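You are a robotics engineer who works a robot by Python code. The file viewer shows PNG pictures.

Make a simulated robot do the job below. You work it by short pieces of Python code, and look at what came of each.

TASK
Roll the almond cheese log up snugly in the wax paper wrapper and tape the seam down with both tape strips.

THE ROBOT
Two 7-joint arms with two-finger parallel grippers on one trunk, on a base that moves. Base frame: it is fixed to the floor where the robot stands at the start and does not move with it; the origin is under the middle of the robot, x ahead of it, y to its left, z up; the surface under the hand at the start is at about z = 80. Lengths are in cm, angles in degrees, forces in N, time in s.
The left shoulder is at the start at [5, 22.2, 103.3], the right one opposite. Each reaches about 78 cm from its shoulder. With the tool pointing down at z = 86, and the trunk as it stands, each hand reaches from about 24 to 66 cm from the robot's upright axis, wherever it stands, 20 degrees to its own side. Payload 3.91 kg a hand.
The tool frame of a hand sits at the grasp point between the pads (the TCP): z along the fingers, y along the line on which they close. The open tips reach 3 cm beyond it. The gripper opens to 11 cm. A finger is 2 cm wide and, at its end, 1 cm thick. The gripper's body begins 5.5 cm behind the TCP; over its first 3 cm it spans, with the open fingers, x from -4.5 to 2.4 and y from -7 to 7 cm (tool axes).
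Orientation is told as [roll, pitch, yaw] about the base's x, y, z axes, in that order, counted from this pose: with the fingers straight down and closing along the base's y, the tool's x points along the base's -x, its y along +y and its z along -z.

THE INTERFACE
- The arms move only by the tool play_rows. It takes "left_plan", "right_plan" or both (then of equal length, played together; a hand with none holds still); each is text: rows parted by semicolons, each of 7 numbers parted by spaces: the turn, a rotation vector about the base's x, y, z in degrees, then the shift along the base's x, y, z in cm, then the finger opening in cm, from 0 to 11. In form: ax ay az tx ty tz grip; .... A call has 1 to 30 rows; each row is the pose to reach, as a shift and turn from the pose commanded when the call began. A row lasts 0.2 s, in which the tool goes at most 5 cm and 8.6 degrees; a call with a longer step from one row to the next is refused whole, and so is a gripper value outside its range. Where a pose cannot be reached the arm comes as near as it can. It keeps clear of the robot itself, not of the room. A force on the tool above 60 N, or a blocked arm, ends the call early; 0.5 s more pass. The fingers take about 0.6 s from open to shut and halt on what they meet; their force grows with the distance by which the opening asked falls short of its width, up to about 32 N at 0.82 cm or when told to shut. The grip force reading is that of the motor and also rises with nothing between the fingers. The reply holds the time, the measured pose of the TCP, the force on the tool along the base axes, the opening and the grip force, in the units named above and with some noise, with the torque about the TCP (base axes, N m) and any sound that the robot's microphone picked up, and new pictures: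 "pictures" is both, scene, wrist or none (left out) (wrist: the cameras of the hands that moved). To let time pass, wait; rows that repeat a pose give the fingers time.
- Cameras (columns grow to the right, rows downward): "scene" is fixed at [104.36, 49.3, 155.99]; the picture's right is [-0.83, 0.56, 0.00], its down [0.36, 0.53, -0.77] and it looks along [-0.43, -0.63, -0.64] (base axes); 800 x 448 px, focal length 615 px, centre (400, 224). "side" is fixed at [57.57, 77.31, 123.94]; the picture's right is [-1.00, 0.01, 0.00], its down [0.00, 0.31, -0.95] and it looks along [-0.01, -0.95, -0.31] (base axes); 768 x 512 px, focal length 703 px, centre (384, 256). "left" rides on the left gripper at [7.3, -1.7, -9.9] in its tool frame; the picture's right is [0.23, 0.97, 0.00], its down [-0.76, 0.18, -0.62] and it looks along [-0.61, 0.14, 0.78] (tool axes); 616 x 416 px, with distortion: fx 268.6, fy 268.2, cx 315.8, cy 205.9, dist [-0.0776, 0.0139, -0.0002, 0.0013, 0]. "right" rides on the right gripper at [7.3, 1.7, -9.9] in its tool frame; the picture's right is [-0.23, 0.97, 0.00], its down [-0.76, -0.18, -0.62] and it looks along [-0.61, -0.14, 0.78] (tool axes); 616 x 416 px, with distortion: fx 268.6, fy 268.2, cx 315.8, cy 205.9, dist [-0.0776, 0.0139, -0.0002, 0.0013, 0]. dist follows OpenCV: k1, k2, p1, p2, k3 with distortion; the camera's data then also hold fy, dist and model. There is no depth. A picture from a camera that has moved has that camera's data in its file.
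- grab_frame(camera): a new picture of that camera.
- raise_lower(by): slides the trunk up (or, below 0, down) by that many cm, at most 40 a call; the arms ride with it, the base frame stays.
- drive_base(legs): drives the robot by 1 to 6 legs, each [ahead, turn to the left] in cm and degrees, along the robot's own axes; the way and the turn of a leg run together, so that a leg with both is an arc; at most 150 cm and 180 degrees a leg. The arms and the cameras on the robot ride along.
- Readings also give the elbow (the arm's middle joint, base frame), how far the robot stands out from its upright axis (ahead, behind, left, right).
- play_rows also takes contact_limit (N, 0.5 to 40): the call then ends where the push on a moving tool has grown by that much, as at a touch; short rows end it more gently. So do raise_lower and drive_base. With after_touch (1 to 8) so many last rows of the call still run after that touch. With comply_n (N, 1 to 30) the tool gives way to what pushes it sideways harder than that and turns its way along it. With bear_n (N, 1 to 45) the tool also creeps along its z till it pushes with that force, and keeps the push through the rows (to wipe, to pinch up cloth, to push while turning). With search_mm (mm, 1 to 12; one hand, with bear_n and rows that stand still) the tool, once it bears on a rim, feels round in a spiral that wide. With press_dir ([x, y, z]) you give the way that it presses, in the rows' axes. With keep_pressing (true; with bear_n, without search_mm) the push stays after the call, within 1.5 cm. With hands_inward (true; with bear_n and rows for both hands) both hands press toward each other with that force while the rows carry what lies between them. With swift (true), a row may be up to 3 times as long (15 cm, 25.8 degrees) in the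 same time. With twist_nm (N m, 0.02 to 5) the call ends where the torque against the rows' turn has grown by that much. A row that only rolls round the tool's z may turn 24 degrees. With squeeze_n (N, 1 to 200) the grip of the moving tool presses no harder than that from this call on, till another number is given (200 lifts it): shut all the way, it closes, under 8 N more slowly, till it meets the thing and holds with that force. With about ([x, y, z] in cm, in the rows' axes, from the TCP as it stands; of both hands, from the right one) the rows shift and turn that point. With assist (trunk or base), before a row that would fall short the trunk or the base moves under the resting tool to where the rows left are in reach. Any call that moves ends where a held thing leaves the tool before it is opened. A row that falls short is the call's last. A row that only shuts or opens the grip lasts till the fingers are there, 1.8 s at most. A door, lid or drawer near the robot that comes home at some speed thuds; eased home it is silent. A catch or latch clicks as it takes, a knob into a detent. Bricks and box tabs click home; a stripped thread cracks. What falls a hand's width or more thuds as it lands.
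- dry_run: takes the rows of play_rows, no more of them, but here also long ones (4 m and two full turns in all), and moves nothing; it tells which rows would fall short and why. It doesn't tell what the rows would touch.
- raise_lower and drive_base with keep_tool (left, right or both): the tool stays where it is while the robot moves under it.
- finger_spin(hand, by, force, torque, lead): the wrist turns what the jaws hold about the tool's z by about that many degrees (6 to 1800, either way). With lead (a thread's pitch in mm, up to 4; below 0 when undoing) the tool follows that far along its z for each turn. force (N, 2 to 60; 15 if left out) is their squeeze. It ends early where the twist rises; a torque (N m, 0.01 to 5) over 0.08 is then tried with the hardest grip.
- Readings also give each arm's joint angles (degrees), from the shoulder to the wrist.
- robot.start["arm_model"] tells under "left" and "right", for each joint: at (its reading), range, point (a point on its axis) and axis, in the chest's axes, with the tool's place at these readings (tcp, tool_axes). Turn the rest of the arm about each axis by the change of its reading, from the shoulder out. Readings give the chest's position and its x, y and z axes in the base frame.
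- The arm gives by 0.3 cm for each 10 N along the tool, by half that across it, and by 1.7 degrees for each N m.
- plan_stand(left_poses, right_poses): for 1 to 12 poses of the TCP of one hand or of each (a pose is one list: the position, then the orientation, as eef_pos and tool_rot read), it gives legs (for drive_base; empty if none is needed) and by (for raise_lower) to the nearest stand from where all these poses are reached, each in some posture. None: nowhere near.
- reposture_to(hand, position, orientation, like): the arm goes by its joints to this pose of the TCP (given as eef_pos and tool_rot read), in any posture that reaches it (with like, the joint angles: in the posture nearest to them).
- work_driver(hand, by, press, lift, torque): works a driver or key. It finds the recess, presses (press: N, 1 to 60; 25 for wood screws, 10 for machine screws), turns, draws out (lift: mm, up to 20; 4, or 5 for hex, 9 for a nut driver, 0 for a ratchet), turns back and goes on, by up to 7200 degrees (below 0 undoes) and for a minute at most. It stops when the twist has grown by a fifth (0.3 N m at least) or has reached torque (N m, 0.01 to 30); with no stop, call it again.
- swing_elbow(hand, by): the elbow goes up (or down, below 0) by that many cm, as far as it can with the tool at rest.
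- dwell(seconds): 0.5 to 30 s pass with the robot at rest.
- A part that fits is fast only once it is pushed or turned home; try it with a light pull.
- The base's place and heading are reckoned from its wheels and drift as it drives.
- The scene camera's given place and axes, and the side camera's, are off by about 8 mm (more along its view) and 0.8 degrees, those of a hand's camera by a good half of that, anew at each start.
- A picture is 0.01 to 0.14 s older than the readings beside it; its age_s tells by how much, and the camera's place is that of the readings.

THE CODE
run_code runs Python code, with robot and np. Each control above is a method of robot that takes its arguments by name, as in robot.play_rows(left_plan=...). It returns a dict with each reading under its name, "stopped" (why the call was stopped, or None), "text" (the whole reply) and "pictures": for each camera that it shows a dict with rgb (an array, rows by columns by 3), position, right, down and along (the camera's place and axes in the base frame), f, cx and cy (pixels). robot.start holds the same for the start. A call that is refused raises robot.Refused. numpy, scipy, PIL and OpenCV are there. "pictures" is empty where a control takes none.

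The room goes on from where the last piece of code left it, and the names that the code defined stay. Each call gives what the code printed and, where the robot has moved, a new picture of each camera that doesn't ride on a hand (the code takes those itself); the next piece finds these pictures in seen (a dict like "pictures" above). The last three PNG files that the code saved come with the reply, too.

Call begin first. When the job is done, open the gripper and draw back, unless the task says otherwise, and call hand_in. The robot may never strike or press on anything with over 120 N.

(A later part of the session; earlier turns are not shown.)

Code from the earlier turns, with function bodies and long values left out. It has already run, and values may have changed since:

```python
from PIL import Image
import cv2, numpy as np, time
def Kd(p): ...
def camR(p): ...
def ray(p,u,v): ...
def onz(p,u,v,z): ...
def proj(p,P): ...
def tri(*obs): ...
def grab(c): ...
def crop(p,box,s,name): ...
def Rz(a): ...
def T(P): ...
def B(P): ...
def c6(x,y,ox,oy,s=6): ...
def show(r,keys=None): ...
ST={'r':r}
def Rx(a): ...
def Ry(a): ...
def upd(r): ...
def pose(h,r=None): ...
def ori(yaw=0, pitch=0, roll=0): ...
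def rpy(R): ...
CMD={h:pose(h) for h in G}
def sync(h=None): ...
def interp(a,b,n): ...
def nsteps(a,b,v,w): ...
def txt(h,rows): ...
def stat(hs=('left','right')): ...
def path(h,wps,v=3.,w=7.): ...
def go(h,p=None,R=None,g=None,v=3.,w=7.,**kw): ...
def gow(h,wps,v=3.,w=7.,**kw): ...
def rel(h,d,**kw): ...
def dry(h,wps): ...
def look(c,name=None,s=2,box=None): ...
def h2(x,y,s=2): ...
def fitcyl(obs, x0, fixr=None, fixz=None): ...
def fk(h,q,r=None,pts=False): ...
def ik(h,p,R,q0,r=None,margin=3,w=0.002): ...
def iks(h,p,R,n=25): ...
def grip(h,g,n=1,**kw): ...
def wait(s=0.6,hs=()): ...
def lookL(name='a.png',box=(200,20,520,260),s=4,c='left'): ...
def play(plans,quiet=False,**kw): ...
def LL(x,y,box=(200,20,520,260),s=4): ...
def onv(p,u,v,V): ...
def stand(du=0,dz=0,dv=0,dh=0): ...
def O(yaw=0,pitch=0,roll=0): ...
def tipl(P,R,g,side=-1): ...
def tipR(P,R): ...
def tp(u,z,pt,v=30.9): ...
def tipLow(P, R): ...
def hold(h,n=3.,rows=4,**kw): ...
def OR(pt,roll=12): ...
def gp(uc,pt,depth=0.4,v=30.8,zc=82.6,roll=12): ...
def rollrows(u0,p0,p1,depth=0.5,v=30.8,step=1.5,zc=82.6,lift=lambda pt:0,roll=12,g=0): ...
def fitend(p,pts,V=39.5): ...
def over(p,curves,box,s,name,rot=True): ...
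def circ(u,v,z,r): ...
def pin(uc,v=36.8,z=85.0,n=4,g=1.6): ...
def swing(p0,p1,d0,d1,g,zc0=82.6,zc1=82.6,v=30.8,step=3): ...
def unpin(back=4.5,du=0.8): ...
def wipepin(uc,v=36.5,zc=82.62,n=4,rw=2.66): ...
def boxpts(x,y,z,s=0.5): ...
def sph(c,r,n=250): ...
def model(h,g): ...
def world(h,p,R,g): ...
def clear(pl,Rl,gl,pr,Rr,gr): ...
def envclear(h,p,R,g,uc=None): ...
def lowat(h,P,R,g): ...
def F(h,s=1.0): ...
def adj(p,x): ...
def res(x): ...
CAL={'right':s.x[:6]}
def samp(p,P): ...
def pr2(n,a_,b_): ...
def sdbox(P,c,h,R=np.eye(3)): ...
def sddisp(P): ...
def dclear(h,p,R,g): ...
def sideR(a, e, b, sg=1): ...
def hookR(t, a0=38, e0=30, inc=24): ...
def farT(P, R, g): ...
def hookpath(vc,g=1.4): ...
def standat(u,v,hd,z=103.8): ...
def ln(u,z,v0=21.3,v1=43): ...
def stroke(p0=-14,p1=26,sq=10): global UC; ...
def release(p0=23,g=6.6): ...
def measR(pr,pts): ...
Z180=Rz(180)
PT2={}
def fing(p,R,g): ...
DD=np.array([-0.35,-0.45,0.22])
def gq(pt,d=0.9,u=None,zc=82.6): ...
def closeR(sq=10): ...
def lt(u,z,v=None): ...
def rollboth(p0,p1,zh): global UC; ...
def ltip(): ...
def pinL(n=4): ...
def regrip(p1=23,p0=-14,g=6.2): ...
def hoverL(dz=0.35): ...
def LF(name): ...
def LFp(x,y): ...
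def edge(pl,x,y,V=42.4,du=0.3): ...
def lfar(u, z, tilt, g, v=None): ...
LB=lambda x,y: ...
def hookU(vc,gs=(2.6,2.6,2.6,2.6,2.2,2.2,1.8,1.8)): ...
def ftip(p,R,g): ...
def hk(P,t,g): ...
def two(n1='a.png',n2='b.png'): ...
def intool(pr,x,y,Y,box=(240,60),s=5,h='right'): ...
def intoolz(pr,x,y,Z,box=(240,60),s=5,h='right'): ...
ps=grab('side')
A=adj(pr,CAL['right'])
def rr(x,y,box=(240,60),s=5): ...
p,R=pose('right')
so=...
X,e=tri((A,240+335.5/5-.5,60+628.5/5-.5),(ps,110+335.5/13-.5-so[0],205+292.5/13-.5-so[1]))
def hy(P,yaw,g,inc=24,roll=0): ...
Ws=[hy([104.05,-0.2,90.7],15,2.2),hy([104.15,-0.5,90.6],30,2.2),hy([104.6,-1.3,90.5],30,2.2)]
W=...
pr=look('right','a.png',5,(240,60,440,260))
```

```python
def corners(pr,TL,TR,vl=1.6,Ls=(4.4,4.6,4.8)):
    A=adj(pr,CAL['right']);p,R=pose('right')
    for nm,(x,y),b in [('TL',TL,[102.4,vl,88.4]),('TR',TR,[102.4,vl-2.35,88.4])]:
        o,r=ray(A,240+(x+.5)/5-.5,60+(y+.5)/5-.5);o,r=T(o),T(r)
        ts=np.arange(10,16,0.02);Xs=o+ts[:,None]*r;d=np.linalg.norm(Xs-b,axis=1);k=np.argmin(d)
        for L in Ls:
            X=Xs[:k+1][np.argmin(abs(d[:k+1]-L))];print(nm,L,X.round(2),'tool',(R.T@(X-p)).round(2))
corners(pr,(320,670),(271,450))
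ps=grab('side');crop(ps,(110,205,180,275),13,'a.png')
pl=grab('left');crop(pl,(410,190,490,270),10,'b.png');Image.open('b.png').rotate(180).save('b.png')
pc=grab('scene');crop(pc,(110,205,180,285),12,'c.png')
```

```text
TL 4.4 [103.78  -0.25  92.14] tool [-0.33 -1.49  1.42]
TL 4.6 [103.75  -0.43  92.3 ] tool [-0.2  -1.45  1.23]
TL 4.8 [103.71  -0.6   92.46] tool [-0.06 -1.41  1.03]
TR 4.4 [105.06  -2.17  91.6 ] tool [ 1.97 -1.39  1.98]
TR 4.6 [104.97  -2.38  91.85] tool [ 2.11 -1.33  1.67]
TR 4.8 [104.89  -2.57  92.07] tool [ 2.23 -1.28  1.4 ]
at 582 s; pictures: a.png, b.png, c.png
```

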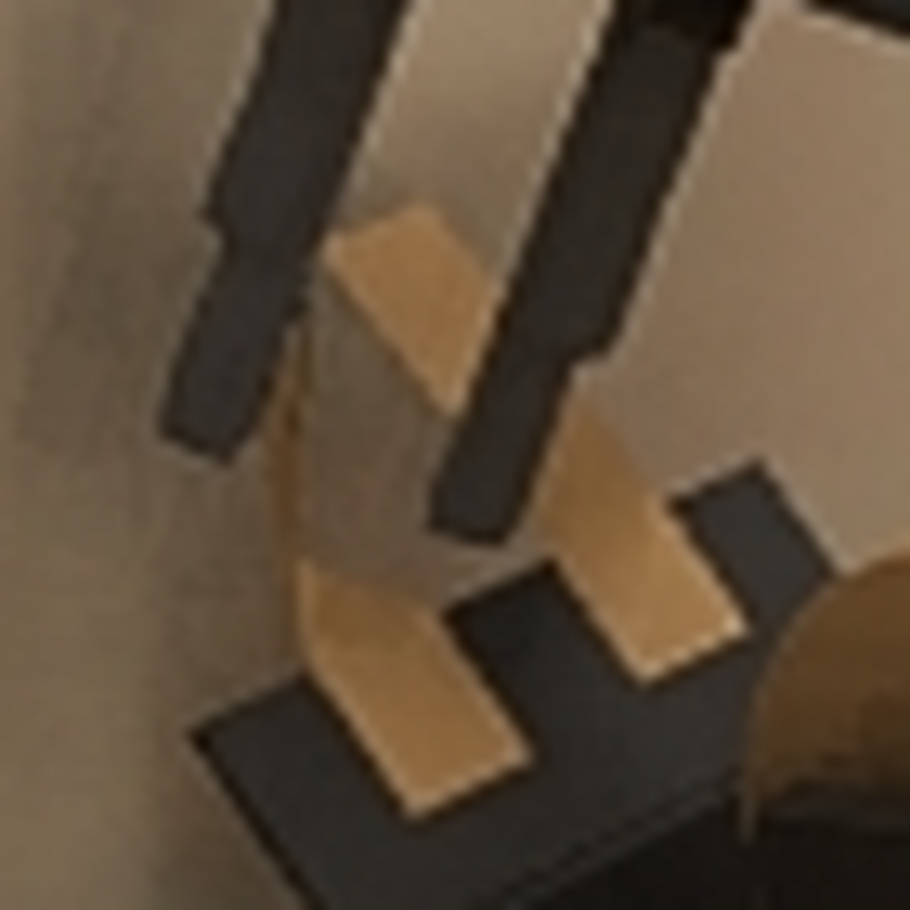

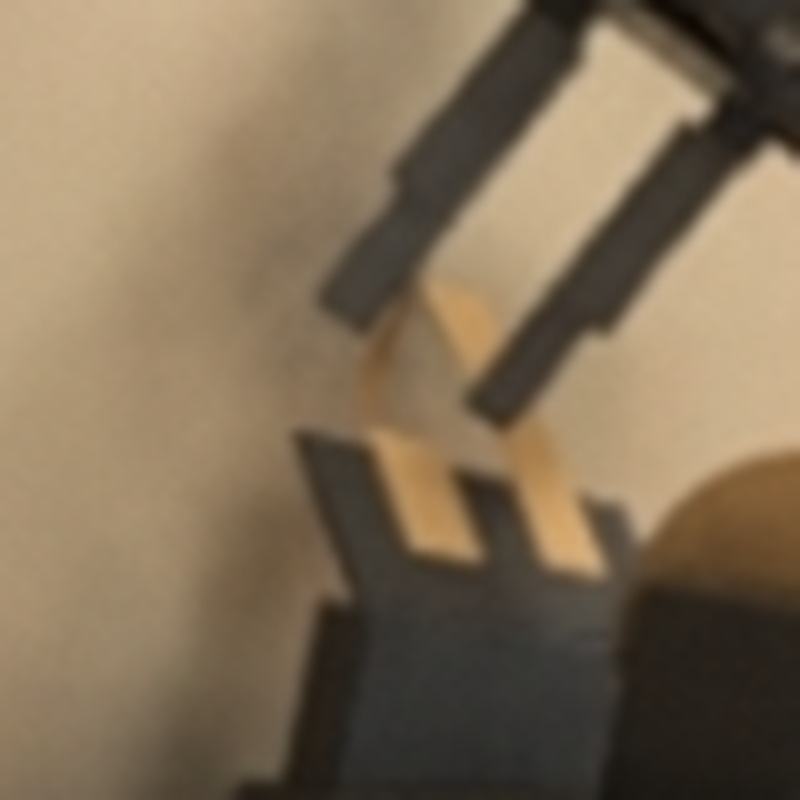

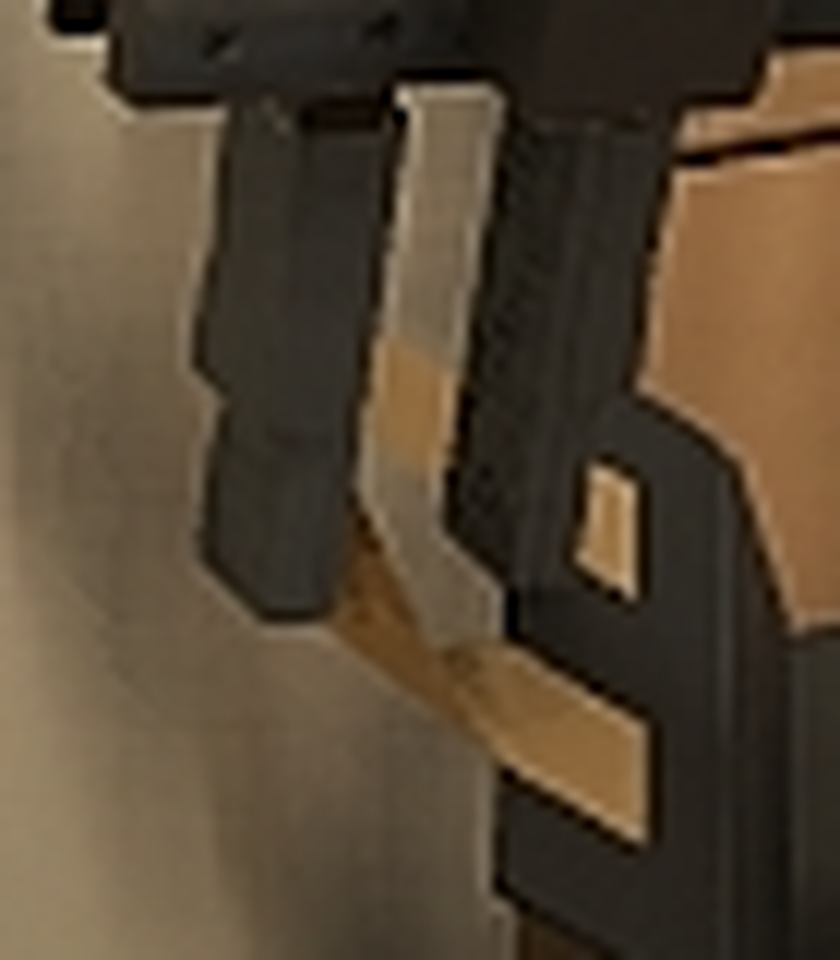

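```python
W=hy([104.1,-1.2,90.55],30,2.2);c=dclear('right',W[0]-DD,W[1],2.2);print(c)
if c.min()>0.4:
    go('right',*W,v=0.15,w=2);wait(0.5)
pr=look('right','a.png',5,(240,60,440,260))
ps=grab('side');crop(ps,(110,205,180,275),13,'b.png')
```

```text
[ 1.01  0.48  0.94  5.08 15.37]
right p [102.28  -2.1   92.94] z [ 0.35  0.21 -0.91] y [-0.79 -0.46 -0.41] F [-0.73  0.27  0.1 ] gap 2.25 gf 0.0 err [0.11 0.21 0.1 ] q [ 99  43 -89  24 -81  78  57]
at 584 s; pictures: scene, side, a.png, b.png
```

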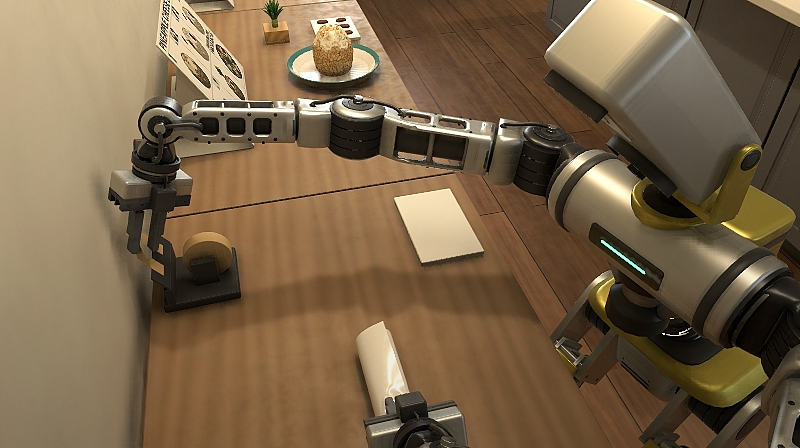

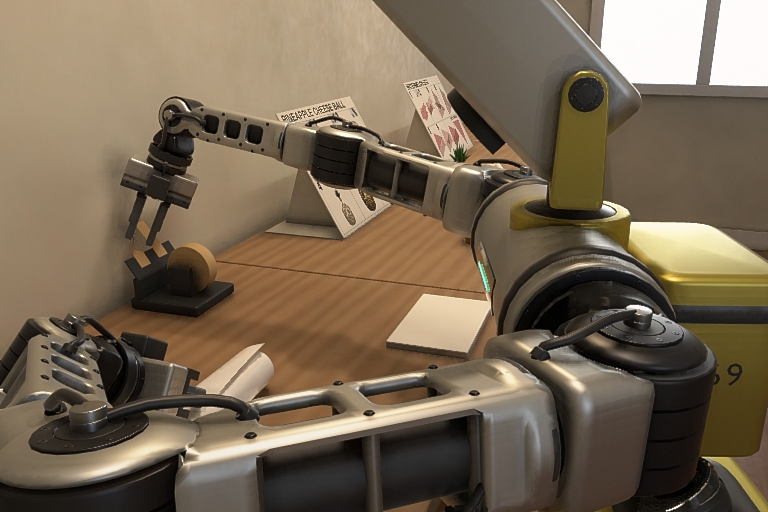

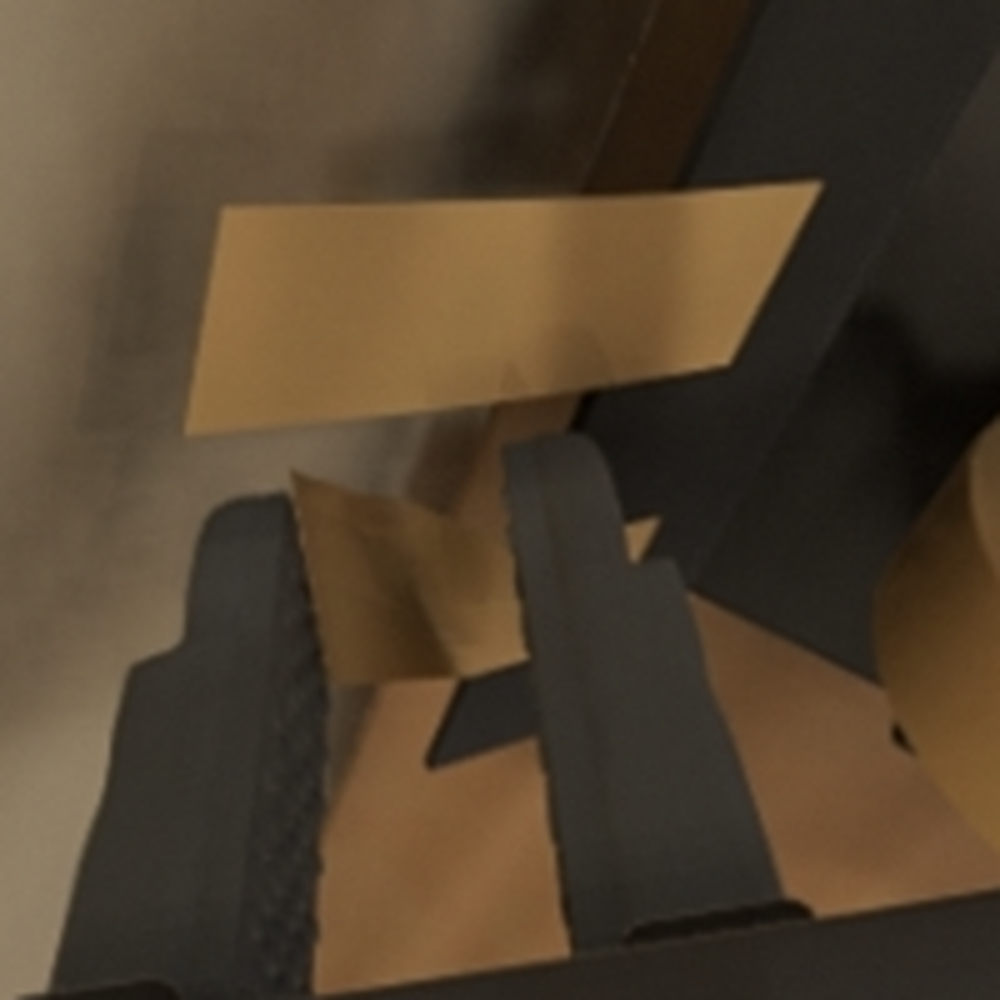

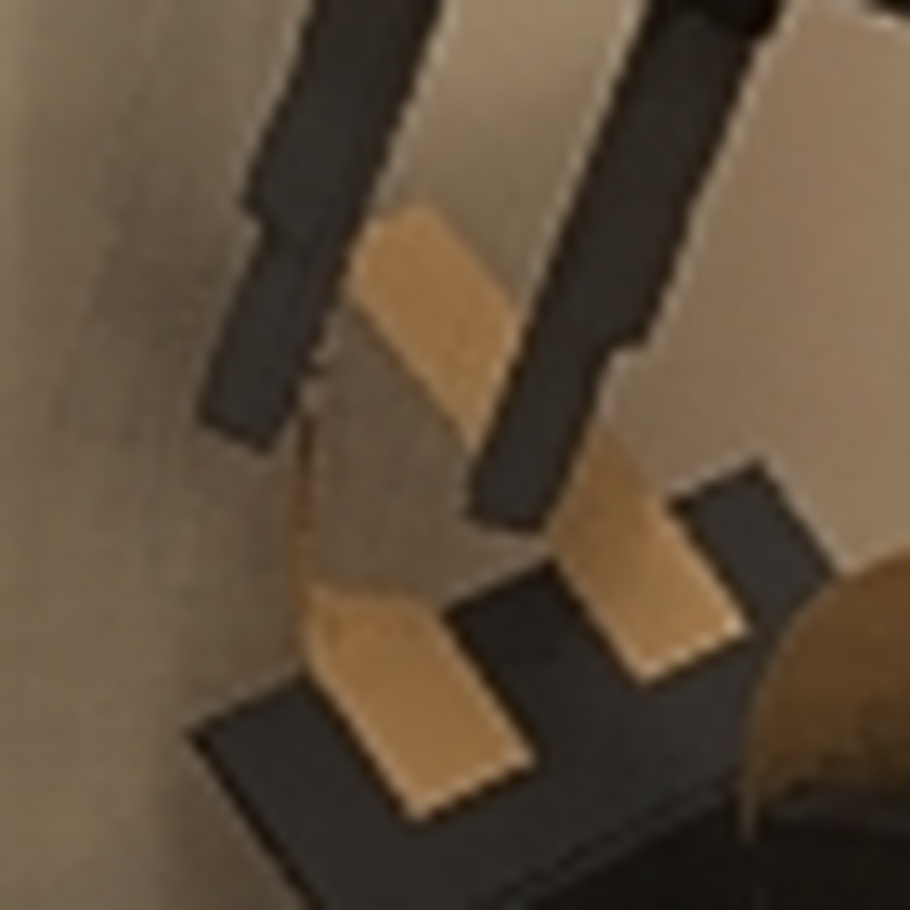

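```python
W=hy([104.0,-0.35,90.6],30,2.2);print(dclear('right',W[0]-DD,W[1],2.2))
go('right',*W,v=0.15,w=2);wait(0.5)
look('right','a.png',5,(240,60,440,260))
p,R=CMD['right']
play({'right':[(p+np.array([0,0.35,0.3])*k,R,g) for k,g in [(0.25,1.7),(0.5,1.2),(0.75,0.7),(1,0.35),(1,0),(1,0),(1,0)]]},squeeze_n=25);wait(0.5,['right'])
pr=look('right','b.png',5,(240,60,440,260))
ps=grab('side');crop(ps,(110,205,180,275),13,'c.png')
```

```text
[ 1.11  0.58  1.02  5.12 15.42]
right p [102.29  -1.31  92.92] z [ 0.36  0.2  -0.91] y [-0.79 -0.45 -0.41] F [0.03 0.22 0.  ] gap 2.26 gf 0.1 err [0.22 0.15 0.03] q [ 99  44 -89  28 -82  78  60]
right p [102.17  -0.92  93.19] z [ 0.36  0.2  -0.91] y [-0.79 -0.45 -0.41] F [-0.02 -0.54 -0.6 ] gap 0.15 gf 32.3 err [ 0.09  0.19 -0.  ] q [ 99  44 -89  30 -82  78  61]
right p [102.16  -0.91  93.18] z [ 0.36  0.2  -0.91] y [-0.79 -0.45 -0.41] F [ 1.35  0.68 -0.4 ] gap 0.15 gf 32.0 err [ 0.09  0.2  -0.01] q [ 99  44 -89  30 -82  78  61]
at 588 s; pictures: scene, side, a.png, b.png, c.png
```

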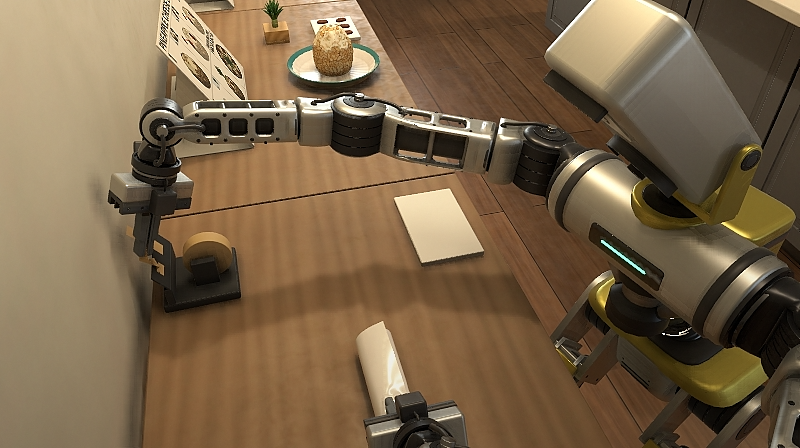

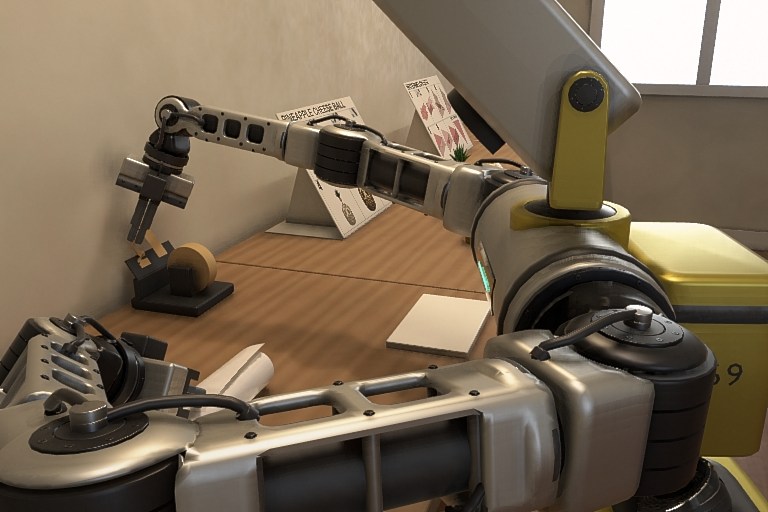

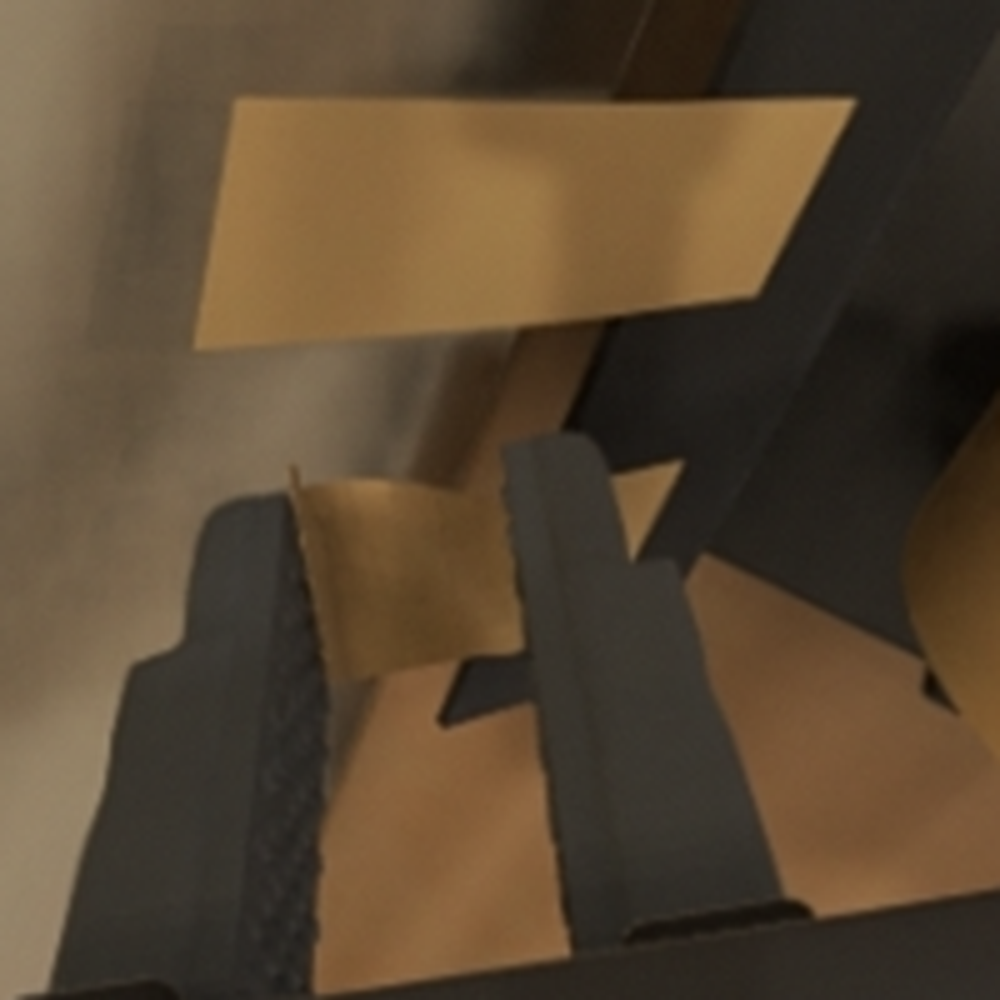

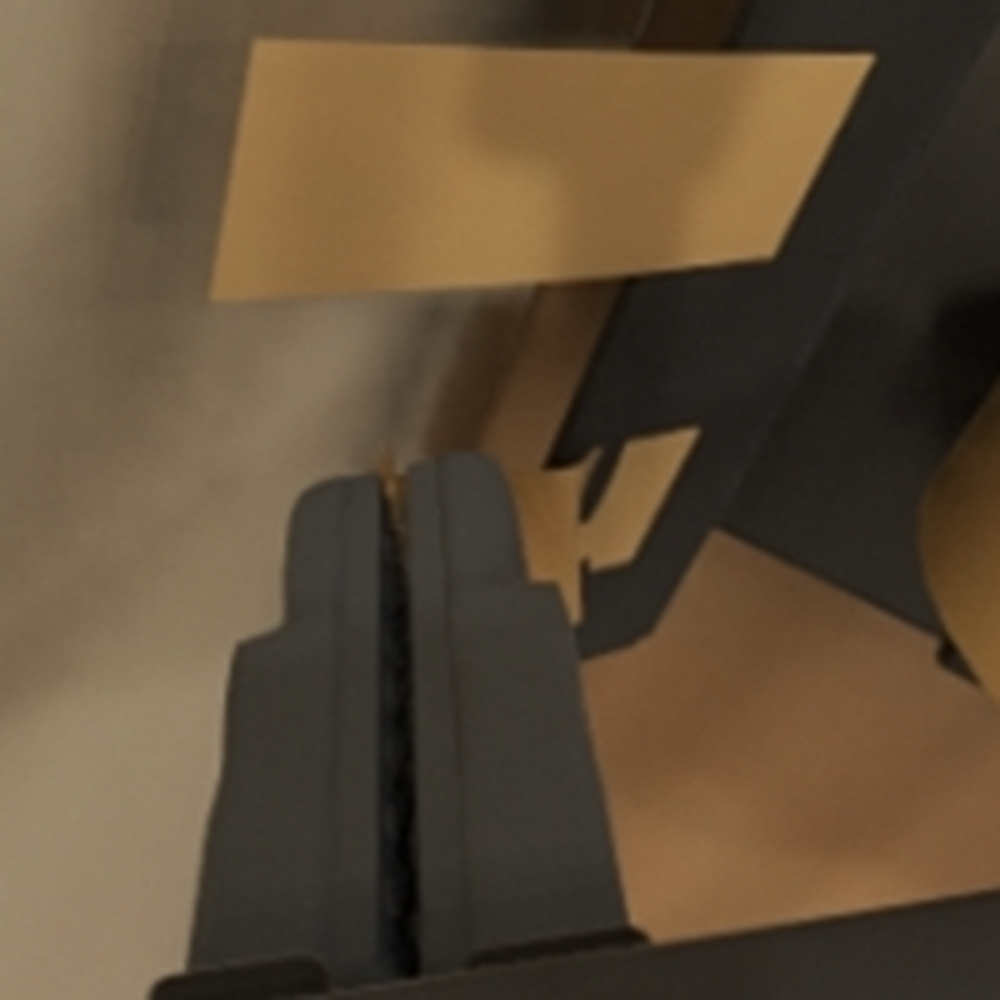

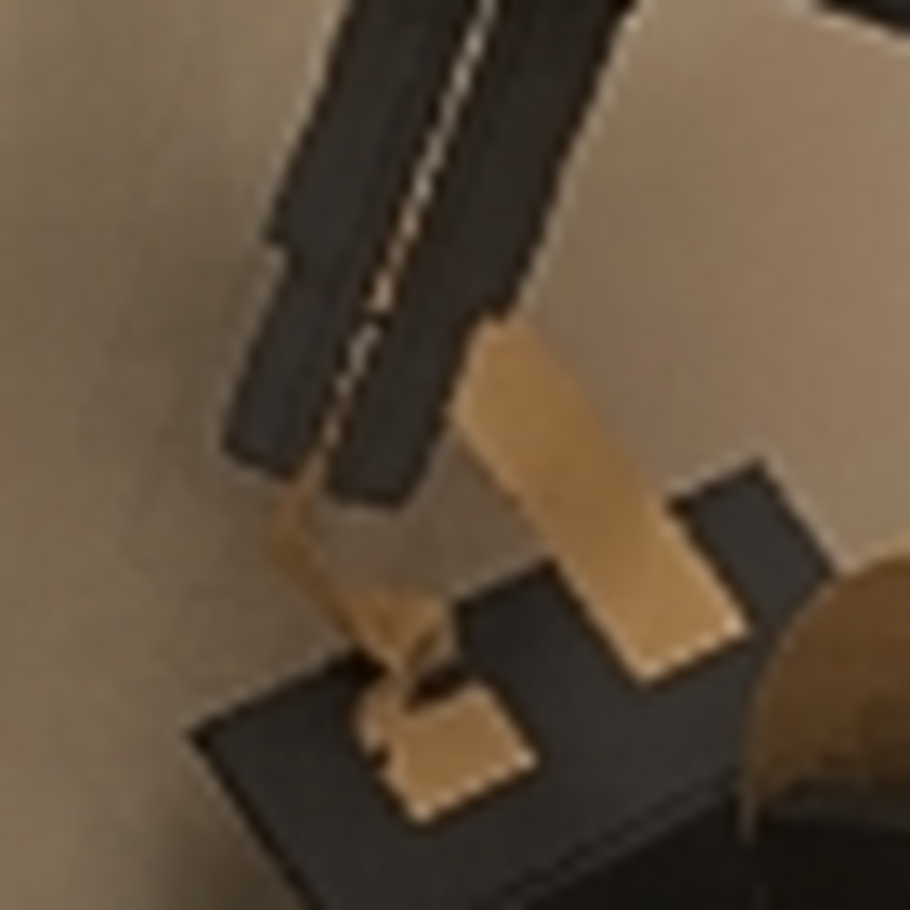

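```python
def hc(P,yaw,inc=24,roll=0):
    R=Rz(yaw)@ori(-90,-inc,roll)@Z180;return (np.array(P,float)-3*R[:,2],R,0)
p,R=pose('right');print(p+3*R[:,2])
gow('right',[hc([103.2,0.1,91.0],25),hc([103.1,0.8,91.35],10)],v=0.15,w=2);wait(0.6,['right'])
pr=look('right','a.png',5,(240,60,440,260))
ps=grab('side');crop(ps,(110,205,180,275),13,'b.png')
pl=grab('left');crop(pl,(410,190,490,270),10,'c.png');Image.open('c.png').rotate(180).save('c.png')
```

```text
[103.24  -0.3   90.45]
right p [101.97   0.58  93.92] z [ 0.4   0.07 -0.91] y [-0.9  -0.16 -0.41] F [ 0.1 -2.4 -3.3] gap 0.15 gf 31.9 err [ 0.07 -0.   -0.17] q [102  47 -93  43 -90  75  92]
right p [101.97   0.6   93.91] z [ 0.4   0.07 -0.91] y [-0.9  -0.16 -0.41] F [-0.05 -2.88 -3.4 ] gap 0.15 gf 32.0 err [ 0.08  0.01 -0.18] q [102  47 -93  43 -90  75  92]
at 592 s; pictures: scene, side, a.png, b.png, c.png
```

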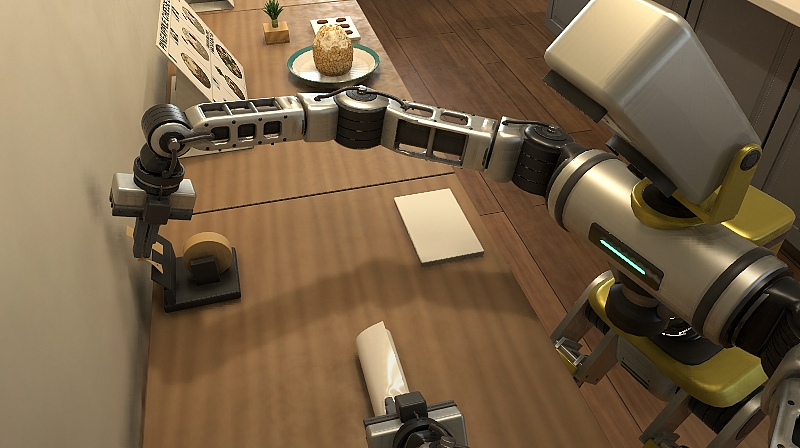

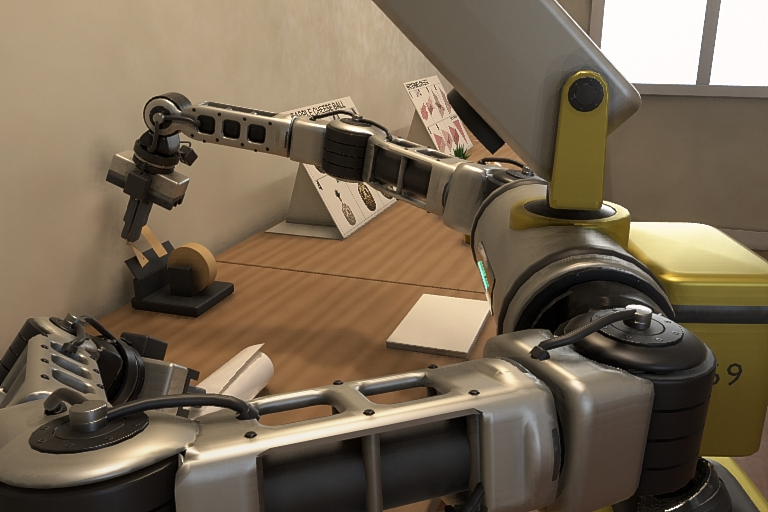

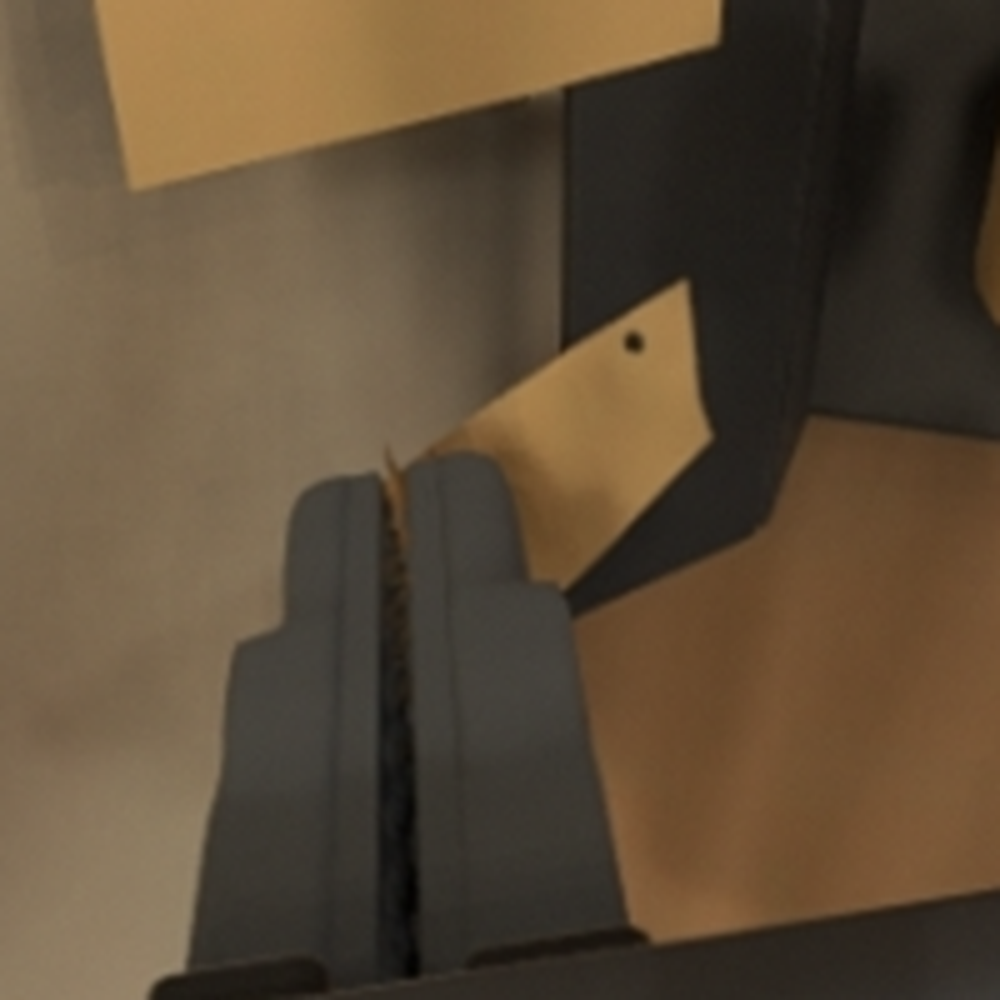

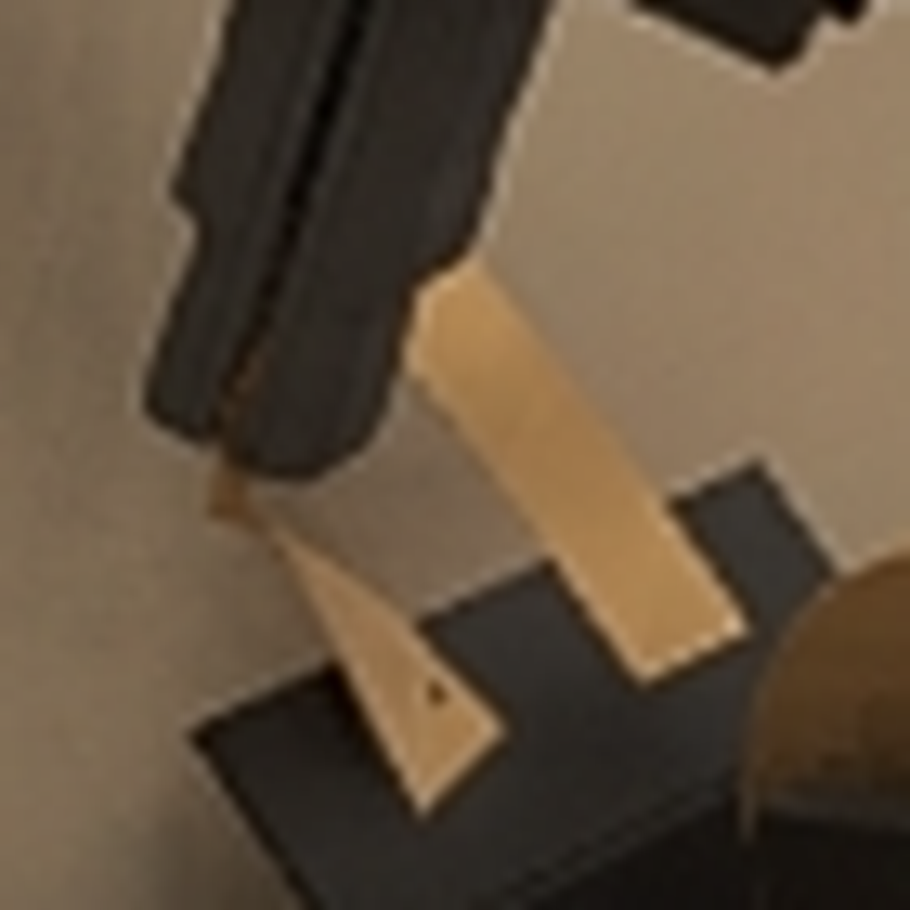

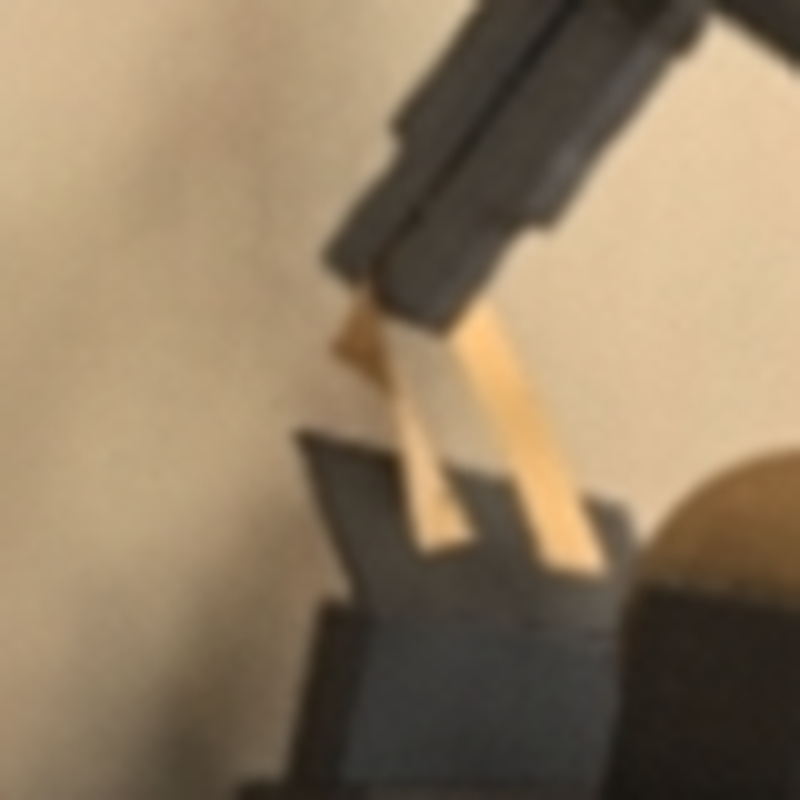

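```python
for P,yw in [([102.2,0.2,91.4],5),([101.0,0.0,91.7],0),([99.8,0.0,91.7],0),([99.3,0.0,92.0],0)]:
    W=hc(P,yw)
    if dclear('right',W[0]-DD,W[1],0).min()<0.6: print('tight',P);break
    go('right',*W,v=0.15,w=2,quiet=True);print(P,F('right',0.6),ST['r']['right_finger_gap'])
pr=look('right','a.png',5,(240,60,440,260))
ps=grab('side');crop(ps,(110,205,180,275),13,'b.png')
```

```text
[102.2, 0.2, 91.4] [-0.11 -0.89 -0.6 ] 0.15
[101.0, 0.0, 91.7] [ 0.28  0.1  -1.5 ] 0.15
[99.8, 0.0, 91.7] [ 0.9  -1.06 -1.9 ] 0.15
[99.3, 0.0, 92.0] [ 0.51 -0.25 -0.4 ] 0.15
at 602 s; pictures: scene, side, a.png, b.png
```

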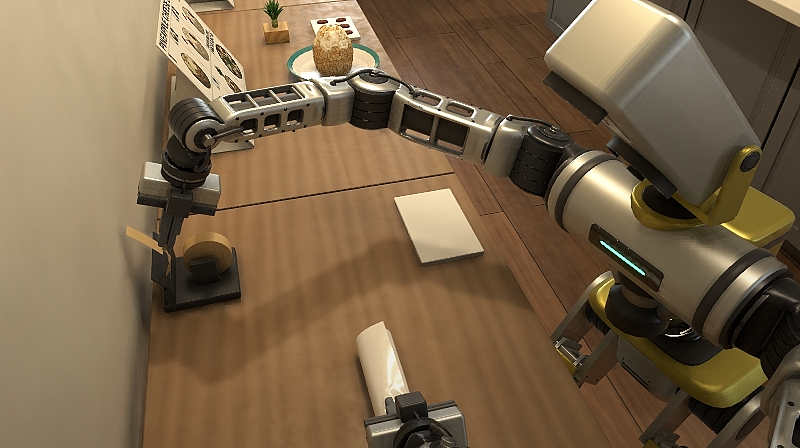

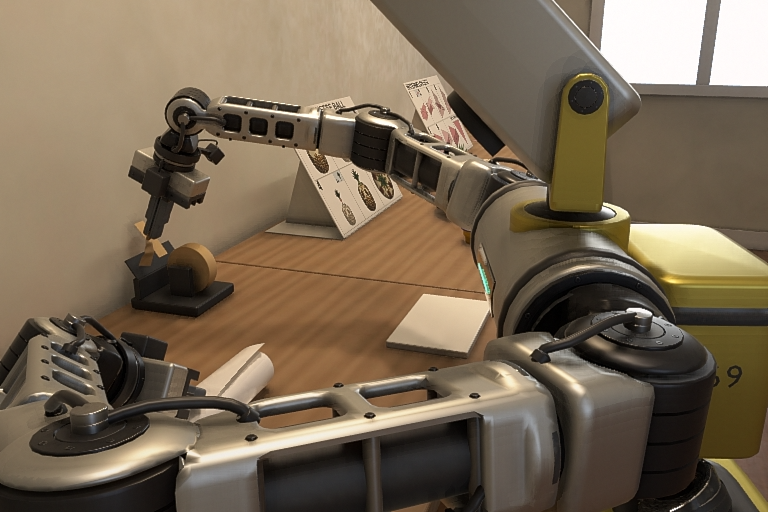

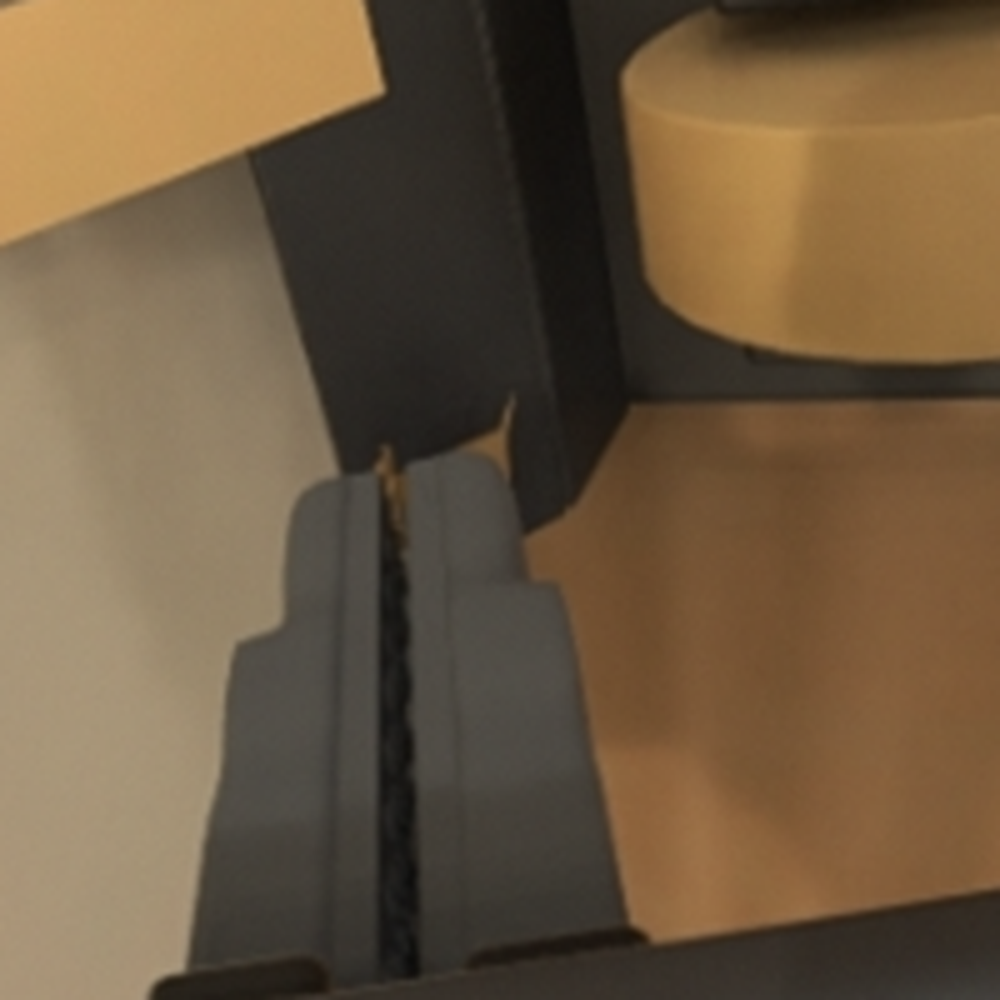

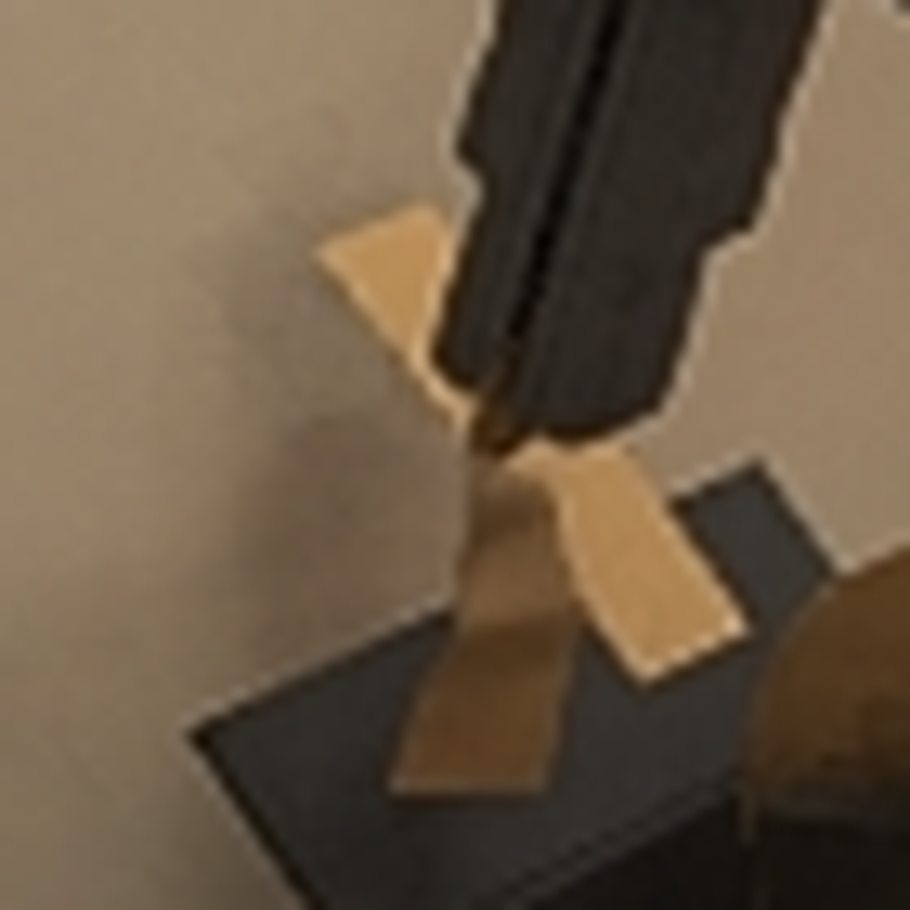

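```python
p,R=CMD['right']
go('right',p+[-1.5,1.0,3.5],R,v=0.5,quiet=True)
gow('right',[([90,8,100],ori(-250,-15)),([82,14,100],ori(-180,-8)),([76,18,98],ori(-120,0,5)),([74,20,96],ori(-90,0,0))],v=1.2,w=5)
wait(0.6,['left','right'])
pr=look('right','a.png',5,(240,60,440,260))
ps=grab('side');crop(ps,(150,230,290,370),7,'b.png')
pc=grab('scene');crop(pc,(280,230,420,370),7,'c.png')
```

```text
right p [74.15 19.97 96.03] z [-0.  0. -1.] y [ 1.  0. -0.] F [-1.01  0.17 -0.5 ] gap 0.15 gf 31.8 err [ 0.15 -0.03  0.03] q [108  50 -88 106 -74 102 -16]
left p [70.47 36.64 87.51] z [-0.02 -0.82 -0.57] y [ 1.   -0.02 -0.  ] F [ 0.85 -0.02  4.4 ] gap 1.2 gf 0.4 err [0.03 0.01 0.03] q [  92   29 -100   91  -37   49  110]
right p [74.15 19.96 96.02] z [-0.  0. -1.] y [ 1.  0. -0.] F [-0.38 -0.13  0.2 ] gap 0.15 gf 32.5 err [ 0.15 -0.04  0.02] q [108  50 -88 106 -74 102 -16]
at 616 s; pictures: scene, side, a.png, b.png, c.png
```

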